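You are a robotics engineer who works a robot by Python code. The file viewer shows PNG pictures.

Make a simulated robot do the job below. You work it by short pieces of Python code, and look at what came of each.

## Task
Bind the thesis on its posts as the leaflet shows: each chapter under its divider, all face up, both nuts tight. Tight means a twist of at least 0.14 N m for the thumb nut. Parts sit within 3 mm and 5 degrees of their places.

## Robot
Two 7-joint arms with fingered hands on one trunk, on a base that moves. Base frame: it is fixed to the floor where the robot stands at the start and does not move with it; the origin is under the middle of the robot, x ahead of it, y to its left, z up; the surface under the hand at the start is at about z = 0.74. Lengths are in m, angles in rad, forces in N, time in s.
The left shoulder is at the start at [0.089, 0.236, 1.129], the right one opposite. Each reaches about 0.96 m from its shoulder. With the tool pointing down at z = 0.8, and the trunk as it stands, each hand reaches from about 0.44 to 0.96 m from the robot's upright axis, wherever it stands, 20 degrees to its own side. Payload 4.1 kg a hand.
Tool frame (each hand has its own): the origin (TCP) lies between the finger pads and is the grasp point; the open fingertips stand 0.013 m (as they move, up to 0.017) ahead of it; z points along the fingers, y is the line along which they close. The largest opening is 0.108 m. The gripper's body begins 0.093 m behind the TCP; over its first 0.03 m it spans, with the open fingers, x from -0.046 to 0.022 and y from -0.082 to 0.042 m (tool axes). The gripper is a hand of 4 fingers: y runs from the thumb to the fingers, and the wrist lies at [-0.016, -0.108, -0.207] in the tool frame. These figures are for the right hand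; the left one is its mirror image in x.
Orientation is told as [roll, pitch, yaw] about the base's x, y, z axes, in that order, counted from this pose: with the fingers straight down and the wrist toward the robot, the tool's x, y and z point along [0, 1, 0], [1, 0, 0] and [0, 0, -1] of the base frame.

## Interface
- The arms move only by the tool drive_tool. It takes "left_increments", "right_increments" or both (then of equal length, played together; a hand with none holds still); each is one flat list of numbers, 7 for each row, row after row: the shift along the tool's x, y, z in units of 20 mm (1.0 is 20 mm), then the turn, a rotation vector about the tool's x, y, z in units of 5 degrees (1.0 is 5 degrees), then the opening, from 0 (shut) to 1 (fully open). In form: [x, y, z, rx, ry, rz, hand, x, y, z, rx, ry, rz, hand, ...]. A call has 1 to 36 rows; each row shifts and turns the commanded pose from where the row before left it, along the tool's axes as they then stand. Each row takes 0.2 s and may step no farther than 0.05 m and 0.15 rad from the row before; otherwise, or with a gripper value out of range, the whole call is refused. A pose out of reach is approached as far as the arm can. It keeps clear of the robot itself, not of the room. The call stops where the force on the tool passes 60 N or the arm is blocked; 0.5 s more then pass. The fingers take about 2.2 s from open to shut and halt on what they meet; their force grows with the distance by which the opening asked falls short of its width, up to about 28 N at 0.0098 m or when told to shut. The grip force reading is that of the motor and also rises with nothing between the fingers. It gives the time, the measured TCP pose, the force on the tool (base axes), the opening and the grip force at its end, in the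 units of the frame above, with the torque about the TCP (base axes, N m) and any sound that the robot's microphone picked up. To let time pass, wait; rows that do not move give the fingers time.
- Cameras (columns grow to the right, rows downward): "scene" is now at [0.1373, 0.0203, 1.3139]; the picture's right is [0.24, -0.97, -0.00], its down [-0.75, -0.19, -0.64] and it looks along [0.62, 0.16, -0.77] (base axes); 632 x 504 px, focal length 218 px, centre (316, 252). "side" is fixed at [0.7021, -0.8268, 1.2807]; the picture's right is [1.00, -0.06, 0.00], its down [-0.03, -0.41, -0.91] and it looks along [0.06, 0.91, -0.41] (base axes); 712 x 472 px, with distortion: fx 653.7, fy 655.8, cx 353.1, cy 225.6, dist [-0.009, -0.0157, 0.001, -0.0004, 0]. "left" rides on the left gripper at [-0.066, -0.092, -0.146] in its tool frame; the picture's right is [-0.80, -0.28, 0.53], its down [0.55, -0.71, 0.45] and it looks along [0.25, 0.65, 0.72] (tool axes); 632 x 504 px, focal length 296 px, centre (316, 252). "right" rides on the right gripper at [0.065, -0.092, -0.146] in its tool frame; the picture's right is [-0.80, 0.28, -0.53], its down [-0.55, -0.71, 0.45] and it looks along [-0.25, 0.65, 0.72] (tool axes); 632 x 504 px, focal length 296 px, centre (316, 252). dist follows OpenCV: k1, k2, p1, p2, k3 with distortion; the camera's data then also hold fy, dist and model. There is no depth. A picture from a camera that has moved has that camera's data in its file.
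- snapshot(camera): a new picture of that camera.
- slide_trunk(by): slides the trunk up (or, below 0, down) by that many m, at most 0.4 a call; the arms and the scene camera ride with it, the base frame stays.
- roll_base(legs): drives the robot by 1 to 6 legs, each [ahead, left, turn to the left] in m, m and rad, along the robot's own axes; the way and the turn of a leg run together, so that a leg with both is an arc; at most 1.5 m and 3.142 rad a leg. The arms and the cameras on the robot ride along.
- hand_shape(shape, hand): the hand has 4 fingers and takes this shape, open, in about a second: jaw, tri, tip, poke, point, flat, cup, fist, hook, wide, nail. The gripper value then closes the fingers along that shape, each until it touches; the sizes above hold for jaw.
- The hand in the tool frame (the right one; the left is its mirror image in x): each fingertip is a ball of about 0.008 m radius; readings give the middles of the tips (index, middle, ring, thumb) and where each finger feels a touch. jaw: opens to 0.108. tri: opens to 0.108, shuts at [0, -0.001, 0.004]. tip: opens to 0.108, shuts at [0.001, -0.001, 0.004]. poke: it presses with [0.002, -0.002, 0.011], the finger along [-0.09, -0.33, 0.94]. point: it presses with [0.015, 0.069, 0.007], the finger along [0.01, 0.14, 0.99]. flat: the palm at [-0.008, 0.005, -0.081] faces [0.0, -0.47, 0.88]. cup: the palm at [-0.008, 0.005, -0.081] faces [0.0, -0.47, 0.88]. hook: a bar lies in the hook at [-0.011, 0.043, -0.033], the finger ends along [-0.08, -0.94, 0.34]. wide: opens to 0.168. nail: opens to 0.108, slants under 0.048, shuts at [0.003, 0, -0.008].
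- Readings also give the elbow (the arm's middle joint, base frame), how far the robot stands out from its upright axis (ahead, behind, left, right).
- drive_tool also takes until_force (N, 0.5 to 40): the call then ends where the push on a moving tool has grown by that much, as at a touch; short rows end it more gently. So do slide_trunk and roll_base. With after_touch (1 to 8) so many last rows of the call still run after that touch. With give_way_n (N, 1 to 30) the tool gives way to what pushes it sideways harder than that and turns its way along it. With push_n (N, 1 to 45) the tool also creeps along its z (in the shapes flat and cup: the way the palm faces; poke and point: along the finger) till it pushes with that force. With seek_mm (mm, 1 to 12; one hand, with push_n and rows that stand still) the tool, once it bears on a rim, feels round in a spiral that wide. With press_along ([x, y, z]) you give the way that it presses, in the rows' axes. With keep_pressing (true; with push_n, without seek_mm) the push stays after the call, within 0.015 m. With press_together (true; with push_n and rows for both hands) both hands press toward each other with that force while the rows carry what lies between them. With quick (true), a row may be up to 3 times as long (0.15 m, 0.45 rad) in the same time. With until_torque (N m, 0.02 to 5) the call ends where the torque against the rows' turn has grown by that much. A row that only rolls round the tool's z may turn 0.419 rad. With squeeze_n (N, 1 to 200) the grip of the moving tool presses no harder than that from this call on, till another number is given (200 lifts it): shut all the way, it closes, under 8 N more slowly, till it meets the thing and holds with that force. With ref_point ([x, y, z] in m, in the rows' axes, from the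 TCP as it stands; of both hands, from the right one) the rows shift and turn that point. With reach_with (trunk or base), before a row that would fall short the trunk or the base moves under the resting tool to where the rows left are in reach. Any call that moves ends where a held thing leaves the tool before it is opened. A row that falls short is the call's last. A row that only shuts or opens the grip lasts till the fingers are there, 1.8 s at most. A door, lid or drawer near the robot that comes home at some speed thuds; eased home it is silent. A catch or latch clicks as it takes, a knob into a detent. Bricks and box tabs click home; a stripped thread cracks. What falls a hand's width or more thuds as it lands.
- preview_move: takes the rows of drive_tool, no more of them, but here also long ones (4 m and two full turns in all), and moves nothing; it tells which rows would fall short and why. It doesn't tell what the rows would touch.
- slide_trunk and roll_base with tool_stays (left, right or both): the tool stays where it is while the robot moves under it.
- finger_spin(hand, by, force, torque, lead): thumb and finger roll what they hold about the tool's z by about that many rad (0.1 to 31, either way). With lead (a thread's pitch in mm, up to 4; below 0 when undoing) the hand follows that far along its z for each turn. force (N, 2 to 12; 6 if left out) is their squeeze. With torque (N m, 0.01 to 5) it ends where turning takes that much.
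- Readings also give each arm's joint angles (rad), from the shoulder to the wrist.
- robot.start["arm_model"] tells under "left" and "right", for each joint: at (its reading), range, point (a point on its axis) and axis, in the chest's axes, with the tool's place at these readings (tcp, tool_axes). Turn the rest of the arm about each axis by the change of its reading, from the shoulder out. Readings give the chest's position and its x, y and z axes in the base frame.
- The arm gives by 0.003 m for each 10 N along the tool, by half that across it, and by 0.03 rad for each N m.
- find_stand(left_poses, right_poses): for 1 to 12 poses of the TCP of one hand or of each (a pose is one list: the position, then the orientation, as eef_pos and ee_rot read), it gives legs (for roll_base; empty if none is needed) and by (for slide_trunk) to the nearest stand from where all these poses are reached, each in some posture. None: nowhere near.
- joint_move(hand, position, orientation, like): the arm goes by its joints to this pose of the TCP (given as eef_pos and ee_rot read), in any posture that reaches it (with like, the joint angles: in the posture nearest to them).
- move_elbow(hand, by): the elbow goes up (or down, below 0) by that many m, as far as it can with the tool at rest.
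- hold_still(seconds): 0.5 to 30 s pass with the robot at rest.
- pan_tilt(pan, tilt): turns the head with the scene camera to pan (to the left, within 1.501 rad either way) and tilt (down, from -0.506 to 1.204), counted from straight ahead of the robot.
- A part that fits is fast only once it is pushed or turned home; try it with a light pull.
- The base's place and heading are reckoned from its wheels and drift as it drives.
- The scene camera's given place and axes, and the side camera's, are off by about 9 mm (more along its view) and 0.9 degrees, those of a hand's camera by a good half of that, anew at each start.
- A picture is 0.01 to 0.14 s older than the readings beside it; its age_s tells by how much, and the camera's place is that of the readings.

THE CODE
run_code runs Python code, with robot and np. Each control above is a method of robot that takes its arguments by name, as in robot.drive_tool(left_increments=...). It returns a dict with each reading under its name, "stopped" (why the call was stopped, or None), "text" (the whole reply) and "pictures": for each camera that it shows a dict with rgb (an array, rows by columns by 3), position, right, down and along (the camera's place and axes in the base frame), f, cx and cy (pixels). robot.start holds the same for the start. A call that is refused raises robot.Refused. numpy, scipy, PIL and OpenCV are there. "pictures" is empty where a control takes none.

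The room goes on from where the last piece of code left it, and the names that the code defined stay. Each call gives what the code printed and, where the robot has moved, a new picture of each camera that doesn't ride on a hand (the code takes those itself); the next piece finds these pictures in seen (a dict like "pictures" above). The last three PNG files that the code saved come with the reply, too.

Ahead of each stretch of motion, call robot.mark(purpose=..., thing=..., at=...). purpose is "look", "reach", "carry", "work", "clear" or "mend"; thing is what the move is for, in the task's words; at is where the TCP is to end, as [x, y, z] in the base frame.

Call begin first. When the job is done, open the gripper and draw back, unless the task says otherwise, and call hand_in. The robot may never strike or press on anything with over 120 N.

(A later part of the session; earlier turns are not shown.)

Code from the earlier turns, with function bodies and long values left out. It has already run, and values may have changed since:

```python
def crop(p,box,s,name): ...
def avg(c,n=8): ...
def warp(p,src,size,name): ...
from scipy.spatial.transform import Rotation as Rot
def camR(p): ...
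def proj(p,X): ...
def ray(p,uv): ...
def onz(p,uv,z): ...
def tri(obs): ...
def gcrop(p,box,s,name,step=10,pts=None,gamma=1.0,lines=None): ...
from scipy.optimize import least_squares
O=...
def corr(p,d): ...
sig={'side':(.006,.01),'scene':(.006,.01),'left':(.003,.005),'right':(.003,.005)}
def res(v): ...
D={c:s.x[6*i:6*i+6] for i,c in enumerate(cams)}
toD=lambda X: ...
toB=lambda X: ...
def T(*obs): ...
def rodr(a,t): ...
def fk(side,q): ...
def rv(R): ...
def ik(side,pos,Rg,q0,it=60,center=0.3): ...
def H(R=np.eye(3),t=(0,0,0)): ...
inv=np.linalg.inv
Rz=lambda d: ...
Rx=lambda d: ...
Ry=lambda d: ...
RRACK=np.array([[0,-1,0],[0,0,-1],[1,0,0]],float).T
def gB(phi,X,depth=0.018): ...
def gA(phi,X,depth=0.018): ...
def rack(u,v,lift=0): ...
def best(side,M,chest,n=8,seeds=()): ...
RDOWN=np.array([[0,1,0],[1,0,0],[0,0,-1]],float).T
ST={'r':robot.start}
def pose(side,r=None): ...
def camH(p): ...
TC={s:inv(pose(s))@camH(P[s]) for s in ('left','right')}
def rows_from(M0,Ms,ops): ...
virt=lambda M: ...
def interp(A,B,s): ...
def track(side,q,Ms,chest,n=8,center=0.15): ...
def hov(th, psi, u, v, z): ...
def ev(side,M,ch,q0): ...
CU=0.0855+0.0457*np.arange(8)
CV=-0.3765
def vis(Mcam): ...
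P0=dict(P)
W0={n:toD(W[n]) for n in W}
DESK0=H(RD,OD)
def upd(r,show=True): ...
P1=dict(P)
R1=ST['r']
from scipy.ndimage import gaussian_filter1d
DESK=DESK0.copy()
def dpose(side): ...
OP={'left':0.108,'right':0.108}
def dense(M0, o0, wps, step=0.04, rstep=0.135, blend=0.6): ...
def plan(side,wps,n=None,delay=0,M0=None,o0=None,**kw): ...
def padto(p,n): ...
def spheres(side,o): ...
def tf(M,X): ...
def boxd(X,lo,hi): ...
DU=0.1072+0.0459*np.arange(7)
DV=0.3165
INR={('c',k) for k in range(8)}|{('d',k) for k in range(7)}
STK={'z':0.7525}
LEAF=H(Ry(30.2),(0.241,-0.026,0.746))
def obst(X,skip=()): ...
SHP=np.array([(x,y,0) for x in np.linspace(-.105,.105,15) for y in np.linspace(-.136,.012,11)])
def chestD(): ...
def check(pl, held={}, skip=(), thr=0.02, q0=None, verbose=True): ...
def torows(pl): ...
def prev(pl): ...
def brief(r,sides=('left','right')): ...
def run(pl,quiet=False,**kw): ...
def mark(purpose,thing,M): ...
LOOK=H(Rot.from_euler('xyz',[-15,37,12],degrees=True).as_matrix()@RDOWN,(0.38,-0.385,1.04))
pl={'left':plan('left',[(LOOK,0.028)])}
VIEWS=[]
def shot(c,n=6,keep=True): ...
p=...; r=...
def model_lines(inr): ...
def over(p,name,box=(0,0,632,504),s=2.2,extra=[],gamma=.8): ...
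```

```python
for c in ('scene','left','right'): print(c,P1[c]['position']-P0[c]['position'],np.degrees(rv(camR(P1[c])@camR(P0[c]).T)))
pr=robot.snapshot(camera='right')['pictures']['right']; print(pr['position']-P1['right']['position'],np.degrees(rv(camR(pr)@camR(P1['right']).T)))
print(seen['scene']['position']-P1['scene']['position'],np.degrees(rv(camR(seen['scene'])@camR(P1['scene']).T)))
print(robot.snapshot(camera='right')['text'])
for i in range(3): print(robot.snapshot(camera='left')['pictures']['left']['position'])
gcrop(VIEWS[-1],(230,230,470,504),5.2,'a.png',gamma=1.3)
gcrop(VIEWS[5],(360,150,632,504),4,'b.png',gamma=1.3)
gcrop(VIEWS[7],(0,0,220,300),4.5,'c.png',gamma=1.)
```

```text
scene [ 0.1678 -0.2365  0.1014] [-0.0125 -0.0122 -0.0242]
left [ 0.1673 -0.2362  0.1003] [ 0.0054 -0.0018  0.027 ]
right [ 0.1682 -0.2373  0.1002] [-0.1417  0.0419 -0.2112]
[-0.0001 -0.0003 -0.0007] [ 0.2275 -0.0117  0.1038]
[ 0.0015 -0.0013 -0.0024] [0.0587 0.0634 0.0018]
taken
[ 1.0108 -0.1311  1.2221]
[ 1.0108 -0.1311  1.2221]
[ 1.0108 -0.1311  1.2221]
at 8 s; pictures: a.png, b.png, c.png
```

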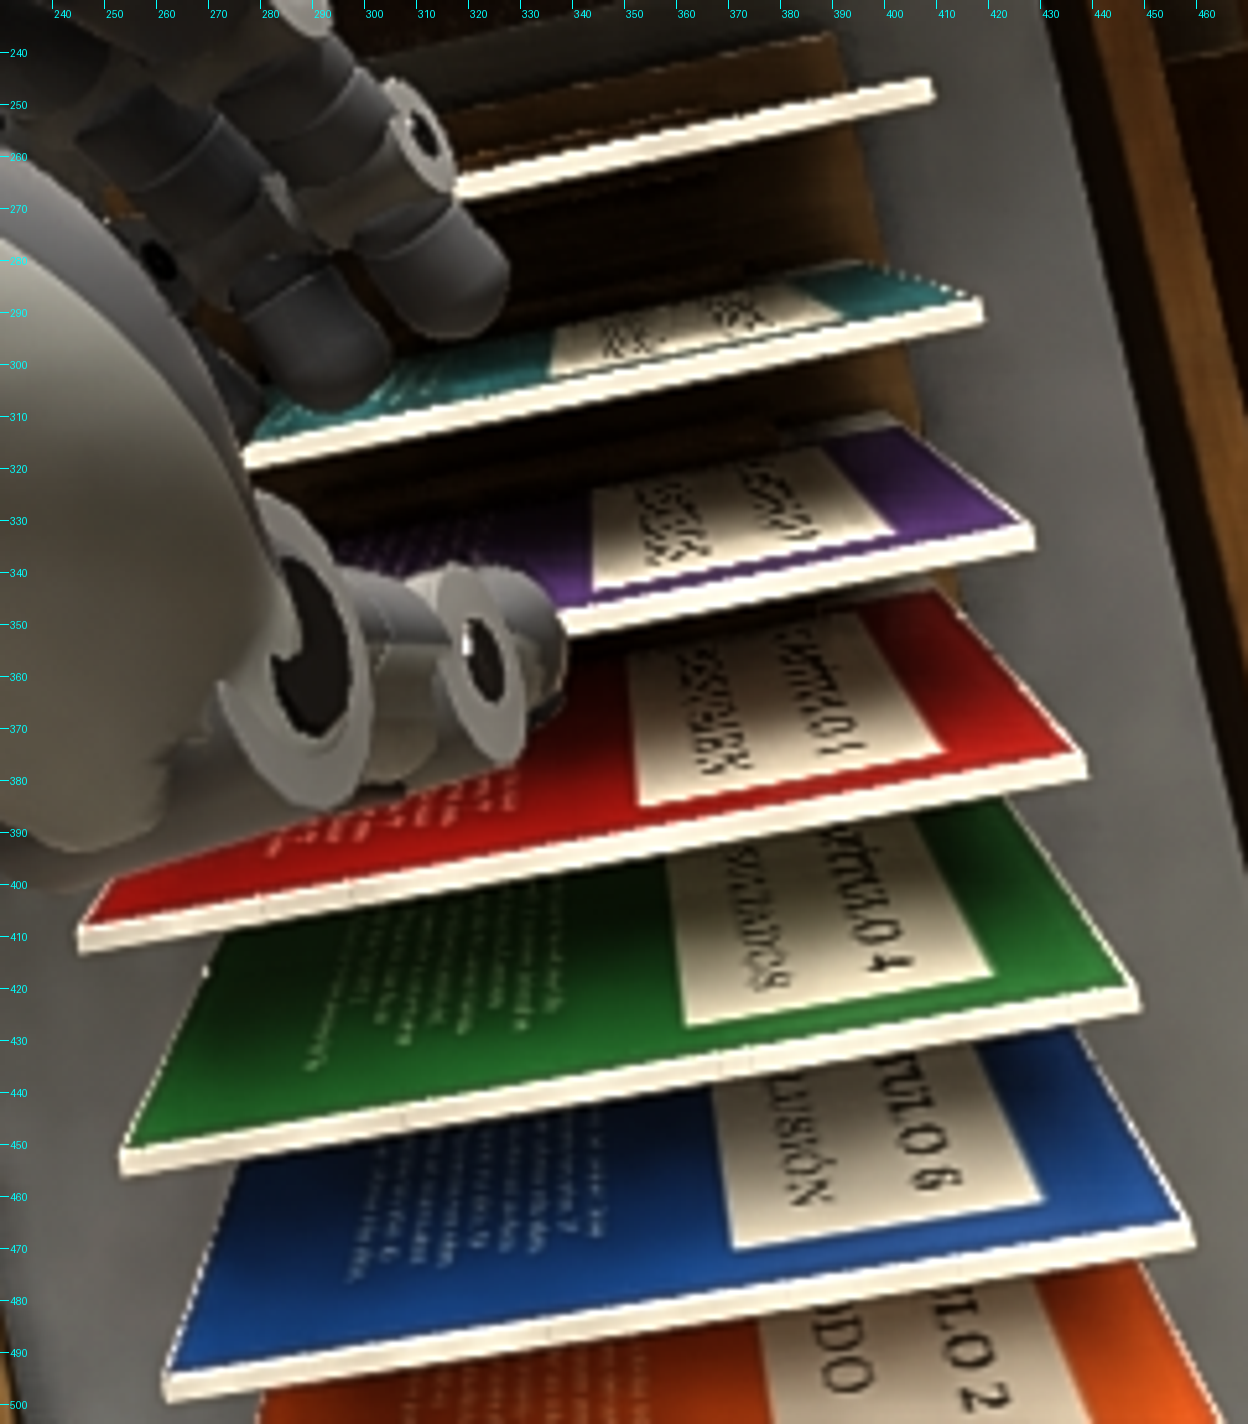

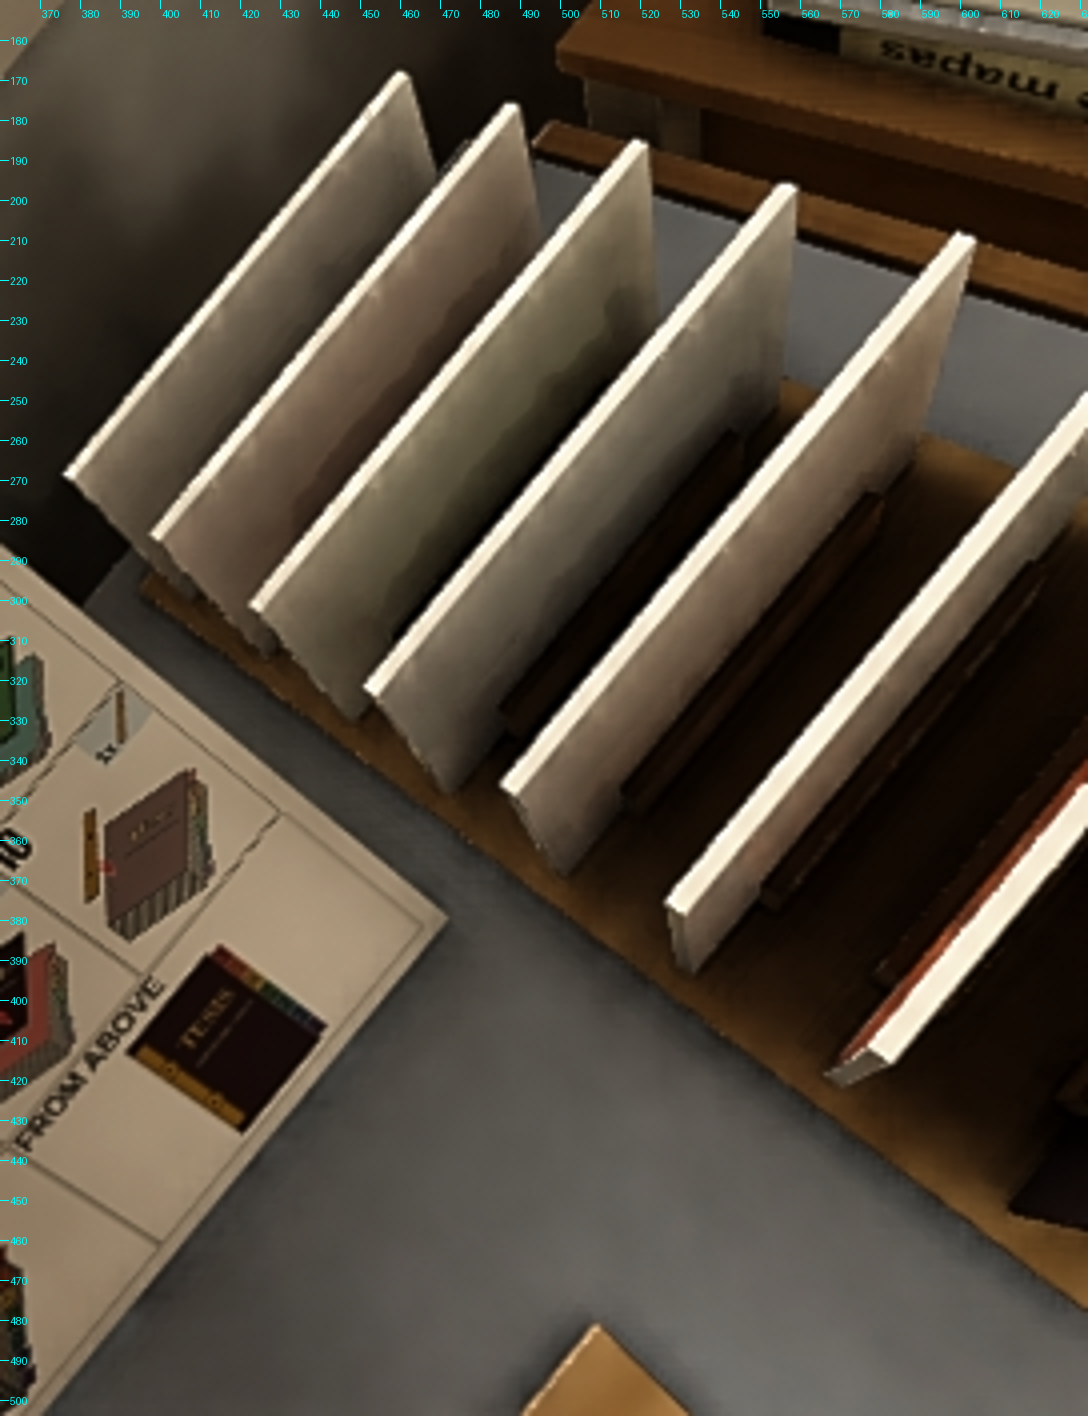

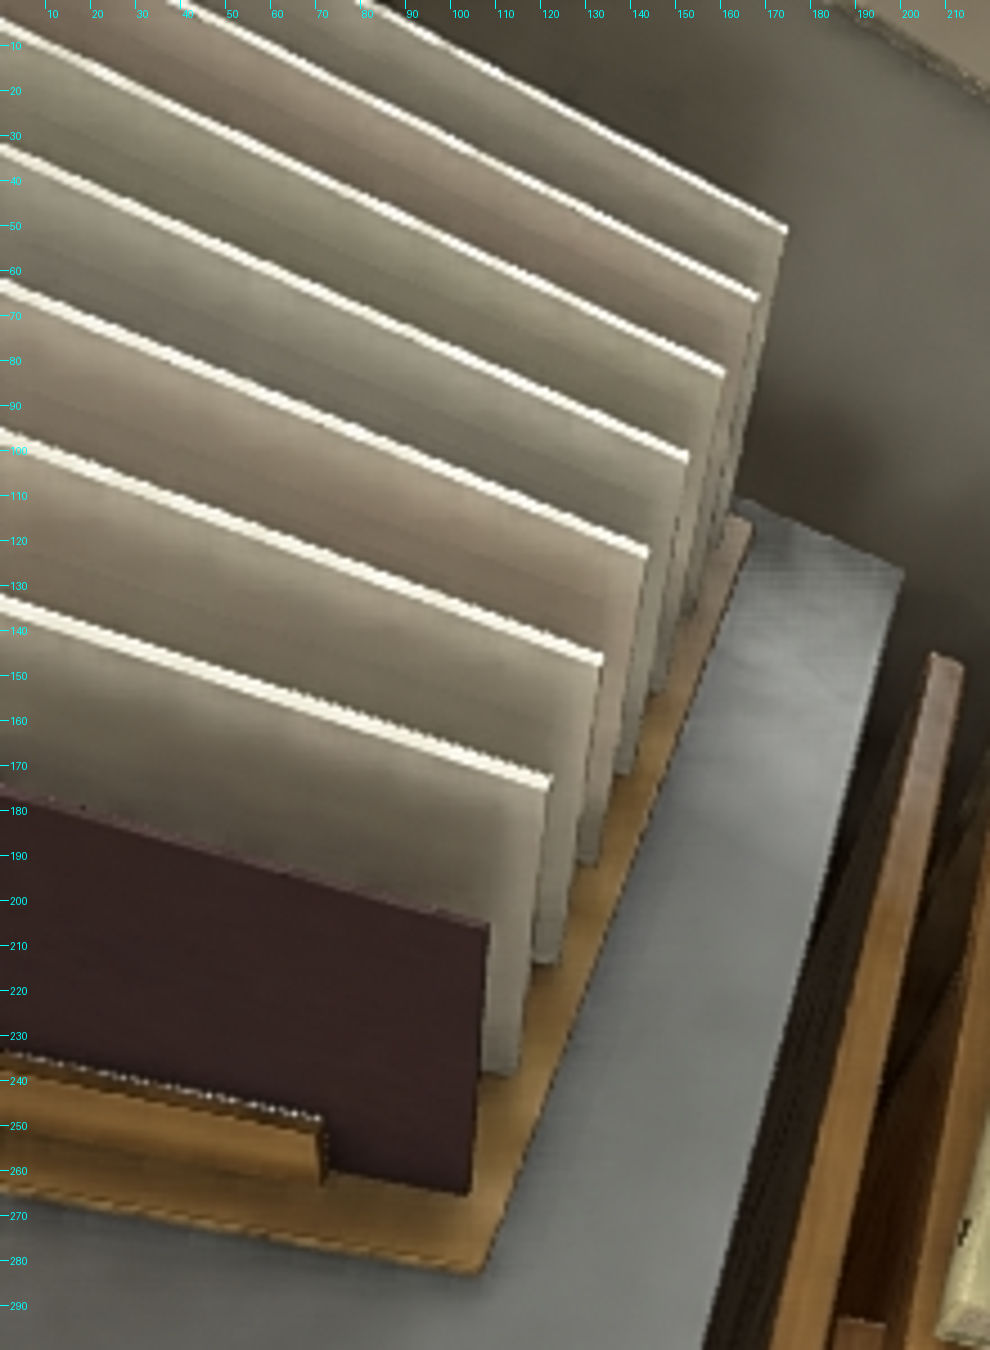

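```python
for i,c in enumerate(P0): VIEWS[2*i]['obs']=O[c]
VIEWS[8]['obs']={'c7R':(409.2,246.9),'c6R':(418.8,289.8),'c5R':(428.7,333.1),'c4R':(438.8,377.1),'c3R':(449,422.1),'c2R':(459.2,467.1),'c4L':(245,411),'c3L':(253.1,453.8),'c2L':(261.5,496.9),'bFR':(224.1,458.2),'bFL':(60.3,486.2),'kFR':(212.4,483.5),'kFL':(126.2,497.9),'lBR':(224.4,391.5)}
VIEWS[5]['obs']={'c7R':(461,168.3),'c6R':(488.3,176),'c5R':(520,185.3),'c4R':(557,196.3),'c3R':(601.5,208.8),'c7L':(377,268.8),'c6L':(399,284.3),'c5L':(423.8,301.5),'c4L':(452.8,322.5),'c3L':(487,347),'c2L':(528.8,376.8),'c1L':(579.3,413.5),'lBR':(472.3,379.3),'bFR':(509,481),'lTR':(333,264)}
VIEWS[7]['obs']={'c7R':(174.9,51.3),'c6R':(168.7,66.2),'c5R':(161.1,82.9),'c4R':(152.9,101.6),'c3R':(144,122.7),'c2R':(134,146.7),'c1R':(122.4,174),'c0R':(108.7,205.8),'c0BR':(104.7,265.6),'rNR':(106.9,281.8)}
VIEWS[1]['obs']={'bFL':(200.6,290),'bFR':(282.4,280.2),'bNR':(286,363.8),'kFL':(232.4,294.4),'kFR':(275.4,289),'kNR':(276.4,352),'kNL':(224.4,359.2),'c0L':(313.8,264.8),'c0R':(382.4,257),'lBL':(191.2,268.6),'lBR':(300,256.8),'lTL':(166.2,187.2),'lTR':(291.4,176.2),'gR':(146.2,278),'gB':(171.2,301.8),'pR':(156.8,253.2),'blR':(165.6,232.6)}
O['side'].pop('yR',None)
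WD={n:W0[n].copy() for n in W0}
def BA():
    global D,WD,DESK,DESK0
    vs=[p for p in VIEWS if p.get('obs')]; nm=sorted({n for p in vs for n in p['obs']}); ix={n:i for i,n in enumerate(nm)}
    cs=['side','scene','left','right']; nv=len(vs)
    def desk(a): return H(Rz(np.degrees(a[2])),(a[0],a[1],0))
    def res(v):
        d=v[:24].reshape(4,6); K=[desk(v[24:27]),desk(v[27:30])]; e=v[30:30+6*nv].reshape(nv,6); X=v[30+6*nv:].reshape(-1,3); r=[]
        for j,p in enumerate(vs):
            q=corr(corr(p,d[cs.index(p['cam'])]),e[j]); k=0 if p['cam']=='side' else p['stand']
            r.append(((proj(q,tf(K[k],X[[ix[n] for n in p['obs']]]))-np.array(list(p['obs'].values())))/0.35).ravel())
        for i,c in enumerate(cs): r+= [d[i,:3]/sig[c][0],d[i,3:]/sig[c][1]]
        r+=[(e[:,:3]/.0006).ravel(),(e[:,3:]/.0017).ravel(),(v[24:27]-v[27:30])/[.005,.005,.005]]
        x=lambda n:X[ix[n]]
        for n,(a,b) in {'kFL':(.105,.012),'kNL':(-.105,.012),'kFR':(.105,-.136),'kNR':(-.105,-.136)}.items(): r.append(np.r_[(x(n)[:2]-[a,b])/.0006,(x(n)[2]-x('kFL')[2])/.0003])
        for n in('bFR','bNL','bNR'): r.append([(x(n)[2]-x('bFL')[2])/.0003])
        for k in range(8): r.append([(np.linalg.norm(x(f'c{k}L')-x(f'c{k}R'))-.21)/.001,(x(f'c{k}L')[2]-x('c4L')[2])/.0005,(x(f'c{k}R')[2]-x('c4L')[2])/.0005])
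        return np.concatenate(r)
    a=lambda K:[K[0,3],K[1,3],np.arctan2(K[1,0],K[0,0])]
    v0=np.r_[np.concatenate([D[c] for c in cs]),a(DESK0),a(DESK),np.zeros(6*nv),np.array([WD[n] for n in nm]).ravel()]
    s=least_squares(res,v0,loss='soft_l1',x_scale=0.001); v=s.x
    D={c:v[6*i:6*i+6] for i,c in enumerate(cs)}; DESK0=desk(v[24:27]); DESK=desk(v[27:30]); WD=dict(zip(nm,v[30+6*nv:].reshape(-1,3)))
    sd=np.sqrt(np.diag(inv(s.jac.T@s.jac)))
    print('rms',np.std(s.fun)); 
    for i,c in enumerate(cs): print(c,(D[c]*1000).round(1),(sd[6*i:6*i+6]*1000).round(1))
    print('desk',v[24:30],sd[24:30]); print((v[30:30+6*nv].reshape(nv,6)*1000).round(1))
BA()
for n in WD: print(n,WD[n],end=' | ')
```

```text
rms 3.8353149211489335
side [ 3.4 -2.1 -7.3 -8.8  1.4 -0.5] [3.5 2.9 2.3 2.1 3.2 2.2]
scene [  9.7   3.3 -15.3  -2.9 -10.7   6.5] [2.8 2.1 2.9 2.5 2.6 2.6]
left [ 0.3 -2.1  3.8 -1.3 -5.4  2.1] [2.2 1.7 2.5 2.3 1.9 2.5]
right [ 1.  -0.6 -7.4  6.8  5.8  2.3] [1.9 1.7 3.2 2.6 3.7 2.6]
desk [0.4859 0.0991 0.3742 0.4834 0.1007 0.3765] [0.0021 0.0021 0.0044 0.0022 0.0023 0.0044]
[[ 0.1 -0.   0.   0.4  0.2 -0.8]
 [-0.   0.1 -0.1 -0.5 -0.4  1. ]
 [ 0.  -0.  -0.  -0.2  0.  -0. ]
 [-0.3  0.2 -0.2  0.  -0.9  0. ]
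 [-0.   0.1 -0.2  0.3  0.3  1.9]
 [ 0.3 -0.1 -0.1 -0.4  3.7  0.7]
 [-0.2  0.1 -0.   1.  -1.5 -0.4]
 [ 0.3 -0.4  0.6 -0.5  0.  -1.3]]
bFL [0.1396 0.1275 0.75  ] | bFR [ 0.1392 -0.1609  0.75  ] | bNL [-0.1388  0.1261  0.75  ] | bNR [-0.1386 -0.1622  0.75  ] | blL [0.2909 0.4231 0.8997] | blR [0.2905 0.2136 0.8989] | c0BL [ 0.0833 -0.2724  0.7551] | c0BR [ 0.0856 -0.4821  0.7498] | c0L [ 0.0873 -0.2728  0.8985] | c0R [ 0.0861 -0.4825  0.8984] | c1L [ 0.1328 -0.2726  0.8985] | c1R [ 0.1321 -0.4827  0.8986] | c2L [ 0.1787 -0.2729  0.8985] | c2R [ 0.178  -0.4828  0.8989] | c3L [ 0.2248 -0.2733  0.8987] | c3R [ 0.2237 -0.4827  0.899 ] | c4L [ 0.2707 -0.2735  0.8986] | c4R [ 0.2698 -0.4828  0.8987] | c5L [ 0.317  -0.2738  0.8986] | c5R [ 0.3156 -0.483   0.8986] | c6L [ 0.3629 -0.2734  0.8985] | c6R [ 0.3615 -0.4832  0.8988] | c7L [ 0.4092 -0.2735  0.8986] | c7R [ 0.4073 -0.4833  0.8988] | dNL [0.0368 0.4338 0.749 ] | dNR [0.0372 0.2036 0.7492] | gB [0.1075 0.2174 0.7509] | gL [0.1063 0.4233 0.8998] | gR [0.1057 0.213  0.901 ] | kFL [0.1052 0.012  0.7533] | kFR [ 0.1048 -0.1356  0.7533] | kNL [-0.1048  0.0118  0.7533] | kNR [-0.1053 -0.1361  0.7535] | lBL [0.2425 0.1847 0.7494] | lBR [ 0.2411 -0.2328  0.7505] | lTL [0.3919 0.1843 1.008 ] | lTR [ 0.3946 -0.235   1.0072] | nF [0.0616 0.0435 0.7644] | nN [-0.0685  0.0473  0.7647] | oL [0.3375 0.4247 0.8992] | oR [0.3376 0.2144 0.8973] | pB [0.1985 0.2143 0.7513] | pFb [ 0.04   -0.0005  0.7537] | pFt [ 0.0401 -0.0001  0.8167] | pR [0.2003 0.2147 0.8981] | rB [0.1529 0.2149 0.7509] | rL [0.1534 0.425  0.8982] | rNL [ 0.0637 -0.263   0.7491] | rNR [ 0.0634 -0.491   0.7489] | sFL [-0.1139  0.0295  0.756 ] | sFR [-0.1144 -0.1508  0.7559] | sNL [-0.1329  0.0289  0.753 ] | sNR [-0.1326 -0.1507  0.7527] | shL [-0.1254 -0.0202  0.7558] | shR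 [-0.1245 -0.1002  0.7556] | tL [0.3834 0.4241 0.8986] | yB [0.2447 0.2149 0.7517] | yL [0.2467 0.4262 0.8973] | yR [0.2459 0.2245 0.8986] |
at 8 s; pictures: none, as the robot has not moved
```

```python
def cview(p):
    # camera in the desk frame
    q=corr(p,D[p['cam']]); K=DESK if p['stand'] and p['cam']!='side' else DESK0; Ki=inv(K)
    q['position']=tf(Ki,q['position'])[0]
    for k in('right','down','along'): q[k]=Ki[:3,:3]@q[k]
    return q
for j,p in enumerate(VIEWS):
    for n,uv in list(p.get('obs',{}).items()):
        e=proj(cview(p),WD[n])[0]-uv
        if np.linalg.norm(e)>1.5: print(j,p['cam'],n,e)
```

```text
0 scene yR [-3.5542 -0.2107]
6 right bFR [1.9004 0.0049]
6 right kFR [2.1854 0.1055]
6 right lBR [ 1.6119 -1.1122]
6 right c0BL [1.5217 0.0142]
6 right rNL [1.4948 0.3997]
6 right c2L [1.7805 0.2388]
6 right c5L [1.5627 0.3755]
6 right c6L [1.6819 0.3986]
6 right c1R [ 1.5851 -0.1297]
6 right c7R [1.462  0.4725]
8 left lBR [30.4732 -4.6109]
at 8 s; pictures: none, as the robot has not moved
```

```python
VIEWS[8]['obs'].pop('lBR'); 
for p in VIEWS: p.get('obs',{}).pop('yR',None)
BA()
CU=np.array([(WD[f'c{k}L'][0]*.15+WD[f'c{k}R'][0]*.85) for k in range(8)]); CV=np.mean([WD[f'c{k}{s}'][1] for k in range(8) for s in 'LR']); ZT=np.mean([WD[f'c{k}{s}'][2] for k in range(8) for s in 'LR'])
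print(CU,CV,ZT)
for n in ['gL','gR','rL','pR','yL','blL','blR','oL','oR','tL','kFL','bFL','pFt','pFb','nF','nN']: print(n,WD[n])
# fingertips as seen by the hand cameras
def toolcam(s):
    p={'position':TC[s][:3,3].copy(),'right':TC[s][:3,0],'down':TC[s][:3,1],'along':TC[s][:3,2],'f':295.6,'cx':316.,'cy':252.}; return corr(p,D[s])
for s in('left','right'):
    Ts=[inv(pose(s,p['r']))@camH(p) for p in VIEWS if p['cam']==s]; TC[s]=H(Rot.from_matrix([T_[:3,:3] for T_ in Ts]).mean().as_matrix(),np.mean([T_[:3,3] for T_ in Ts],0)); print(TC[s][:3,3])
def circ(c,r,n=(0,0,1),k=24):
    n=np.array(n,float); n/=np.linalg.norm(n); a=np.cross(n,[1,.3,.1]); a/=np.linalg.norm(a); b=np.cross(n,a); t=np.linspace(0,2*np.pi,k)[:,None]; return np.array(c)+r*(np.cos(t)*a+np.sin(t)*b)
def tips(p,name,box,s=6):
    sd=p['cam']; q=toolcam(sd); gcrop(p,box,s,name,lines=[proj(q,circ(t,.008,np.array(t)-q['position'])) for t in p['r'][sd+'_fingertips']],gamma=.8)
tips(VIEWS[8],'a.png',(220,220,380,400)); tips(VIEWS[7],'b.png',(240,190,400,460),4.5)
```

```text
rms 0.5951696970040243
side [ 3.4 -2.2 -7.4 -8.8  1.4 -0.5] [3.4 2.9 2.3 2.1 3.2 2.2]
scene [  9.7   3.  -15.5  -3.2 -10.5   6.5] [2.8 2.1 2.9 2.5 2.6 2.6]
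left [ 0.6 -2.   3.5 -0.8 -6.   2.1] [2.2 1.7 2.5 2.3 1.9 2.5]
right [ 1.  -0.7 -7.6  6.4  6.2  2.1] [1.9 1.7 3.1 2.6 3.8 2.6]
desk [0.4858 0.099  0.3744 0.4834 0.1006 0.3767] [0.0021 0.0021 0.0044 0.0021 0.0023 0.0044]
[[ 0.1 -0.   0.   0.4  0.1 -0.8]
 [-0.   0.  -0.1 -0.5 -0.4  1. ]
 [ 0.  -0.  -0.  -0.2  0.  -0. ]
 [-0.3  0.2 -0.2 -0.1 -0.9  0. ]
 [ 0.   0.1 -0.1  0.6  0.2  1.9]
 [ 0.3 -0.1 -0.1 -0.5  3.8  0.8]
 [-0.2  0.1 -0.   1.2 -1.4 -0.5]
 [ 0.3 -0.4  0.6 -0.6  0.1 -1.3]]
[0.0862 0.1321 0.178  0.2238 0.2698 0.3157 0.3616 0.4074] -0.378122653594854 0.898821948977196
gL [0.1063 0.4232 0.8999]
gR [0.1057 0.2129 0.9011]
rL [0.1535 0.4249 0.8983]
pR [0.2003 0.2147 0.8982]
yL [0.2467 0.426  0.8975]
blL [0.2909 0.4229 0.8999]
blR [0.2905 0.2134 0.8991]
oL [0.3375 0.4248 0.8993]
oR [0.3375 0.2143 0.8975]
tL [0.3835 0.4242 0.8987]
kFL [0.1052 0.012  0.7534]
bFL [0.1396 0.1275 0.7502]
pFt [ 0.0401 -0.0001  0.8168]
pFb [ 0.0401 -0.0004  0.7538]
nF [0.0617 0.0436 0.7645]
nN [-0.0685  0.0473  0.7649]
[-0.0666 -0.0921 -0.1466]
[ 0.0649 -0.0924 -0.1449]
at 8 s; pictures: a.png, b.png
```

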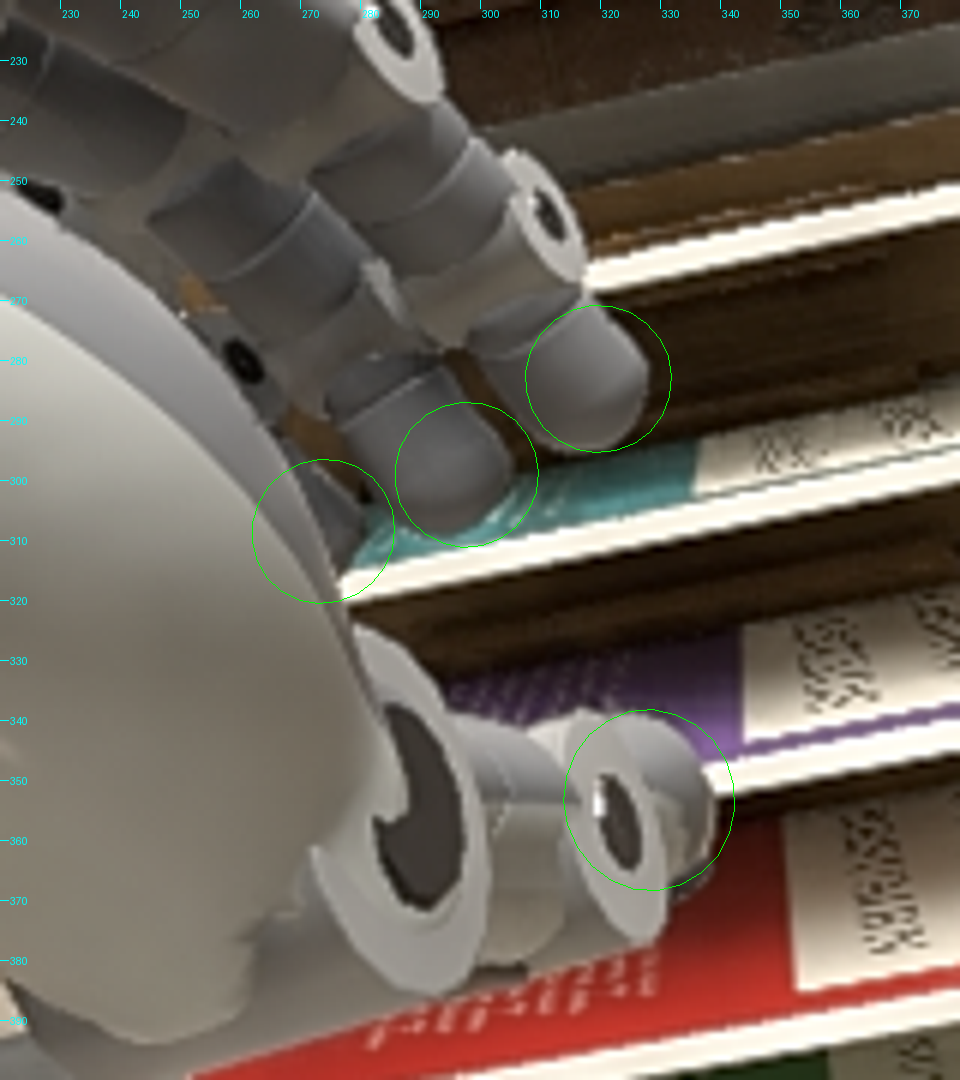

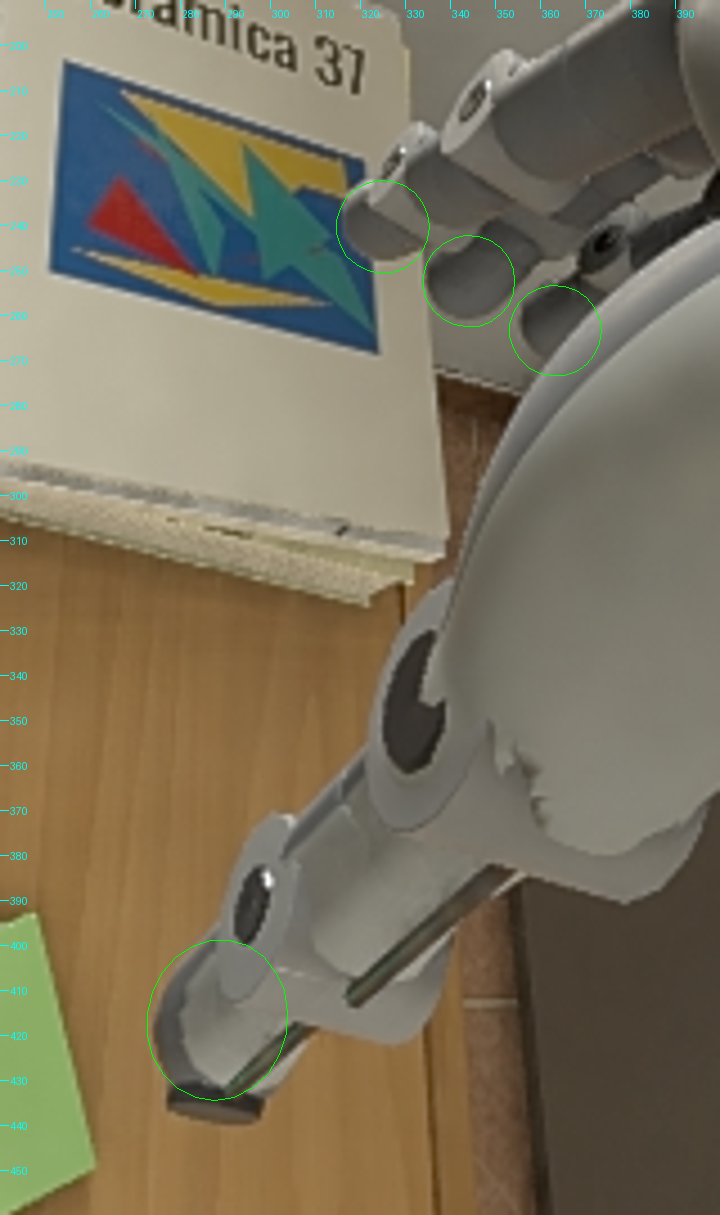

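```python
def onx(q,uv,x):
    d=ray(q,uv); return q['position']+d*(x-q['position'][0])/d[0]
q=toolcam('left')
print('DIP',onx(q,(311,256),-.017),'PIP',onx(q,(285,225),-.018),'thumb DIP',onx(q,(323,357),-.008),'thumb PIP',onx(q,(290,355),-.010))
q=toolcam('right')
print('open DIP',onx(q,(328,226),.017),'PIP',onx(q,(345,212),.018),'thumb DIP',onx(q,(296,391),.002),'thumb PIP',onx(q,(331,345),.004))
DU=np.array([.1068,.1532,.1995,.2455,.2912,.3375,.3835]); DV=0.319
def rack(u,v,lift=0): return H(RRACK,(u,v,ZT-0.136+lift))
GL=gA(0,.066); GR=gB(15,-.012)
HO=hov(-155,0,0.135,-0.14,1.04)
k=5
pl={'left':plan('left',[(rack(CU[k],CV,.06)@GL,0.02),(rack(CU[k],CV,.028)@GL,0.02,1.5)])}; _,q1=check(pl,thr=.03); prev(pl)
pl2={'left':plan('left',[(rack(CU[k],CV,.17)@GL,0.0),(H(t=(0,0,.02))@interp(rack(CU[k],CV,.17)@GL,HO@GL,.5),0),(HO@GL,0)],M0=rack(CU[k],CV)@GL,o0=0)}
check(pl2,held={'left':GL},skip=('c5','rackC'),thr=.04,q0=q1)
prev({'left':[(rack(CU[k],CV)@GL,0)]+pl2['left']})
back=lambda M,d:M@H(t=(0,0,-d))
pl3={'right':plan('right',[(back(HO@GR,.07),.022),(HO@GR,.022)])}; _,q3=check({**pl3,'left':[(HO@GL,0)]},held={'left':GL},thr=.04,q0={'left':[.8,1.2,-.7,2,2.1,-1.5,-1.5]}); prev(pl3)
pl4={'right':plan('right',[(H(t=(0,-.03,.86))@GR,0)],M0=HO@GR,o0=0)}; check({**pl4,'left':[(H(t=(0,.1,.08))@HO@GL,0)]},held={'right':GR},thr=.04,q0=q3); prev({'right':[(HO@GR,0)]+pl4['right']+[(H(t=(0,0,.80))@GR,0)]})
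```

```text
DIP [-0.017   0.0295 -0.0144] PIP [-0.018   0.0391 -0.0386] thumb DIP [-0.008  -0.0344 -0.0226] thumb PIP [-0.01   -0.0409 -0.0531]
open DIP [ 0.017   0.0574 -0.0136] PIP [ 0.018   0.0519 -0.0369] thumb DIP [ 0.002  -0.0532 -0.0149] thumb PIP [ 0.004  -0.0361 -0.0397]
 rows 9 near: {'left c6': (18, 8), 'left c5': (8, 8), 'left c4': (17, 8)}
   left margin 0.38 err 0.0000 [ 1.21  0.41 -1.23  1.35  0.62 -1.47  1.58]
 preview: ['every row is in reach']
 rows 27 near: {'left c6': (14, 0), 'left c4': (16, 0), 'left sheet desk': (18, 0), 'left sheet leaflet': (-2, 10), 'left sheet c3': (27, 10), 'left sheet c6': (34, 8), 'left sheet c2': (29, 14), 'left sheet c4': (25, 7)}
   left margin 0.39 err 0.0000 [ 0.98  1.41 -0.82  2.09  2.29 -1.54 -1.41]
 preview: ['every row is in reach']
 rows 17 near: {'left sheet c2': (38, 0), 'hands ': (31, 16), 'left sheet right': (9, 15)}
   right margin 0.24 err 0.0000 [ 1.37  0.24 -1.03  1.5  -2.01  1.14 -2.4 ]
   left margin 0.40 err 0.0000 [ 0.95  1.4  -0.78  2.09  2.28 -1.56 -1.39]
 preview: ['right hand would fall short: row 14 (row 14: the arm would meet the other arm; short by 0.027 m and 0.035 rad; another posture of the arm reaches the last pose; with reach_with the robot looks for a place from which the rows are in reach)']
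 rows 20 near: {'right c0': (25, 11), 'right sheet c2': (39, 0)}
   right margin 0.63 err 0.0000 [ 0.51  0.35 -1.    1.82 -2.03  0.94 -0.61]
   left margin 0.28 err 0.0000 [ 1.01  1.68 -0.77  2.03  2.49 -1.71 -1.6 ]
 preview: ['every row is in reach']
at 8 s; pictures: scene, side
```

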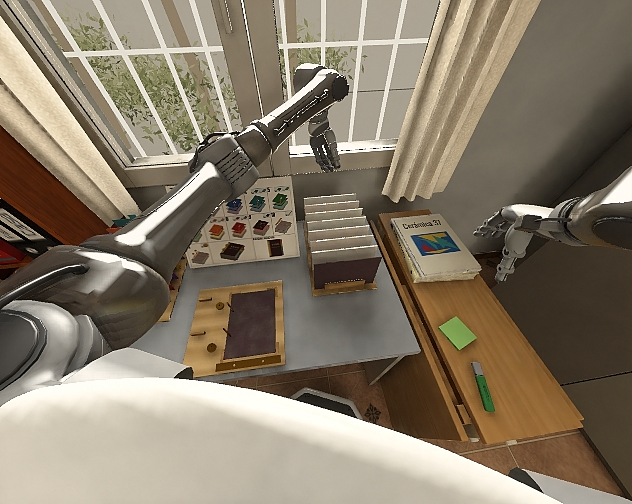

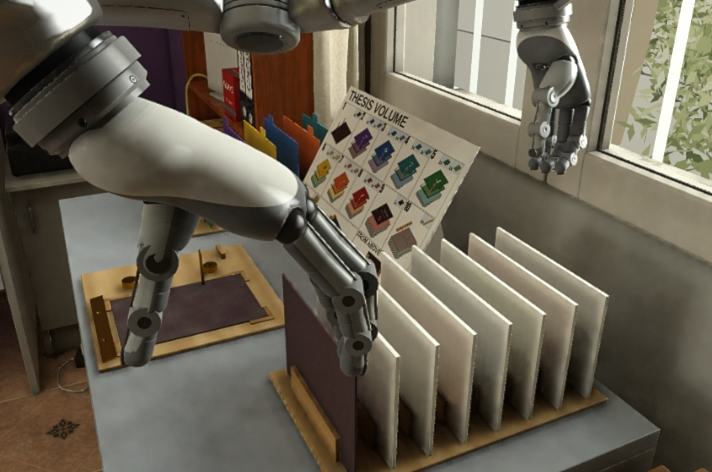

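```python
prev({'left':[(rack(CU[5],CV,.17)@GL,0),(HO@GL,0),(HO@GL,0),(HO@GL,0)],'right':[(dpose('right'),.1),(dpose('right'),.1),(back(HO@GR,.07),.02),(HO@GR,.02)]})
def Lyaw(th,u,v,z): return H(Rz(th)@(RRACK@GL[:3,:3]),(u,v,z))
def carry_wps(t,k):
    if t=='c':
        M=rack(CU[k],CV)@GL
        return M,[(rack(CU[k],CV,.05)@GL,0,1.6),(rack(CU[k],CV,.18)@GL,0),(Lyaw(-65,0.11+0.25*(CU[k]-.085),-.36,1.07),0),(Lyaw(-125,.11,-.17,1.06),0),(HO@GL,0)]
    M=rack(DU[k],DV)@GL
    return M,[(rack(DU[k],DV,.05)@GL,0,1.6),(rack(DU[k],DV,.19)@GL,0),(Lyaw(-60,0.125+0.15*(DU[k]-.1),.2,1.085),0),(Lyaw(-110,.12,.05,1.06),0),(HO@GL,0)]
for t,k in [('c',5),('c',7),('c',0),('d',0),('d',2),('d',6)]:
    M,w=carry_wps(t,k); p_={'left':plan('left',w,M0=M,o0=0)}; print(t,k)
    q0=ev('left',M,chestD(),np.array([1.2,.4,-1.,1.2,.7,-1.4,1.5]) if t=='c' else np.array([.3,1.4,-.4,1.6,1.1,-.9,.5]))[1]
    check(p_,held={'left':GL},skip=(t+str(k),'rackC','rackD','desk'),thr=.035,q0={'left':q0})
    prev({'left':[(H(t=(0,0,.17))@M,0),(M,0)]+p_['left']})
```

```text
preview: ['every row is in reach']
c 5
 rows 28 near: {'left c6': (13, 0), 'left c4': (14, 0), 'left sheet leaflet': (26, 9), 'left sheet c3': (23, 24), 'left sheet c2': (32, 25), 'left sheet c4': (34, 21)}
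   left margin 0.29 err 0.0000 [ 0.95  1.4  -0.77  2.09  2.28 -1.56 -1.39]
 preview: ['every row is in reach']
c 7
 rows 28 near: {'left c6': (14, 0), 'left sheet leaflet': (21, 9), 'left sheet c3': (23, 24), 'left sheet c2': (32, 25), 'left sheet c4': (34, 21)}
   left margin 0.33 err 0.0000 [ 0.91  1.38 -0.72  2.09  2.26 -1.58 -1.38]
 preview: ['every row is in reach']
c 0
 rows 28 near: {'left c1': (13, 0), 'left sheet c3': (23, 24), 'left sheet c2': (32, 25), 'left sheet c4': (35, 21)}
   left margin 0.09 err 0.0000 [ 1.28  1.48 -1.21  2.09  2.36 -1.41 -1.52]
 preview: ['every row is in reach']
d 0
 rows 28 near: {'left d1': (12, 0)}
   left margin 0.14 err 0.0000 [ 0.73  1.26 -0.45  2.09  2.2  -1.73 -1.27]
 preview: ['every row is in reach']
d 2
 rows 28 near: {'left d1': (11, 0), 'left d3': (12, 0)}
   left margin 0.21 err 0.0000 [ 0.74  1.26 -0.45  2.09  2.2  -1.73 -1.28]
 preview: ['every row is in reach']
d 6
 rows 28 near: {'left d5': (11, 0), 'left sheet leaflet': (27, 6)}
   left margin 0.26 err 0.0000 [ 0.72  1.25 -0.43  2.09  2.2  -1.74 -1.27]
 preview: ['every row is in reach']
at 8 s; pictures: scene, side
```

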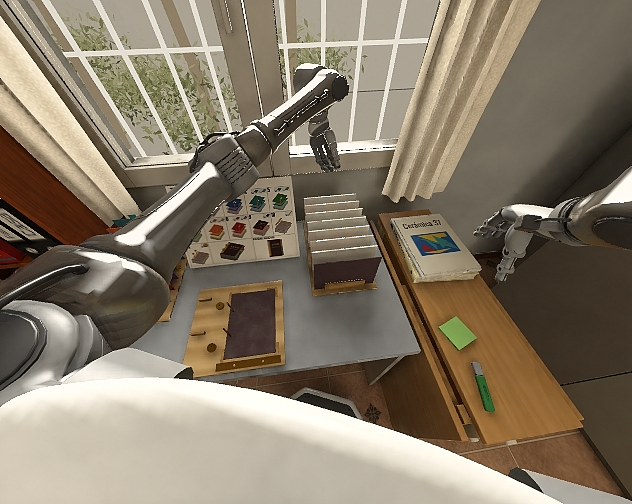

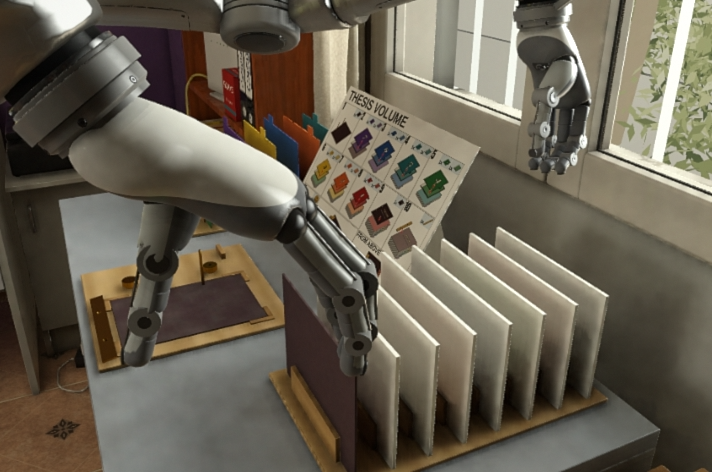

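```python
EST={s:pose(s) for s in ('left','right')}
def dpose(side): return inv(DESK)@EST[side]
def mpose(side): return inv(DESK)@pose(side)
LOG=[]
def run(pl,quiet=False,gain=0.3,**kw):
    rows=torows(pl); r=robot.drive_tool(**rows,**kw); ST['r']=r; LOG.append((pl,kw,r))
    for s in pl:
        OP[s]=pl[s][-1][1]; pred=DESK@pl[s][-1][0]; m=pose(s)
        e=(inv(DESK)@m)[:3,3]-pl[s][-1][0][:3,3]; a=np.degrees(rv(mpose(s)[:3,:3]@pl[s][-1][0][:3,:3].T))
        EST[s]=m if (r['stopped'] or np.linalg.norm(e)>0.006 or 'push_n' in kw or 'give_way_n' in kw) else interp(pred,m,gain)
        if not quiet: print('  ',s,'at',mpose(s)[:3,3],'err mm',(e*1000).round(1),'deg',a.round(2),'F',(np.array(r[s+'_wrist_force'])@DESK[:3,:3]).round(1),'open',r[s+'_opening'],'grip',r[s+'_grasp_force'],'q',np.round(r[s+'_joint angles'],2))
    std=set(robot.start.keys())
    print(' t',r['time_s'],'stopped:',r['stopped'],[l for l in r['text'].split('\n') if l.split(':')[0] not in std and 'joints allow' not in l])
    return r
k=5; PRE=rack(CU[k],CV,.036)@GL
pl={'left':plan('left',[(rack(CU[k],CV,.075)@GL,0.02),(PRE,0.02,1.5)])}; check(pl)
mark('reach','chapter 7 (purple)',rack(CU[k],CV)@GL)
run(pl)
def over(p,name,box=(0,0,632,504),s=2.2,extra=[],gamma=.8,model=True):
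    q=cview(p); Ls=[]
    for L_ in (model_lines(p['inr']) if model else [])+extra:
        X=np.array(L_,float)
        if (((X-q['position'])@q['along'])>0.02).all(): Ls.append(proj(q,X))
    gcrop(p,box,s,name,20 if s<4 else 10,lines=Ls,gamma=gamma)
def model_lines(inr):
    Ls=[]
    def rect(u0,u1,v0,v1,z): Ls.append([(u0,v0,z),(u1,v0,z),(u1,v1,z),(u0,v1,z),(u0,v0,z)])
    rect(-.139,.1394,-.1615,.127,.750); rect(-.105,.105,-.136,.012,.7534)
    for s in(-1,1): Ls.append([(s*.04,0,.7534),(s*.04,0,.8168)])
    for t,k in inr:
        u,v=(CU[k],CV) if t=='c' else (DU[k],DV); Ls.append([(u,v-.105,ZT),(u,v+.105,ZT)])
    return Ls
p=shot('left'); over(p,'a.png')
p=shot('side'); over(p,'b.png',(420,150,620,350),6,extra=[circ(tf(mpose('left'),t)[0],.008,(0,1,-.4)) for t in ST['r']['left_fingertips']])
```

```text
rows 10 near: {'left c5': (13, 9)}
   left margin 0.38 err 0.0000 [ 1.22  0.42 -1.24  1.36  0.64 -1.48  1.58]
   left at [ 0.3149 -0.4442  0.9176] err mm [-0.7 -0.1  0.8] deg [-0.34  0.12 -0.16] F [ 0.9 -0.   0.3] open 0.0198 grip 0.0 q [ 1.17  0.4  -1.16  1.38  0.58 -1.52  1.54]
 t 10.7 stopped: None []
at 11 s; pictures: scene, side, a.png, b.png
```

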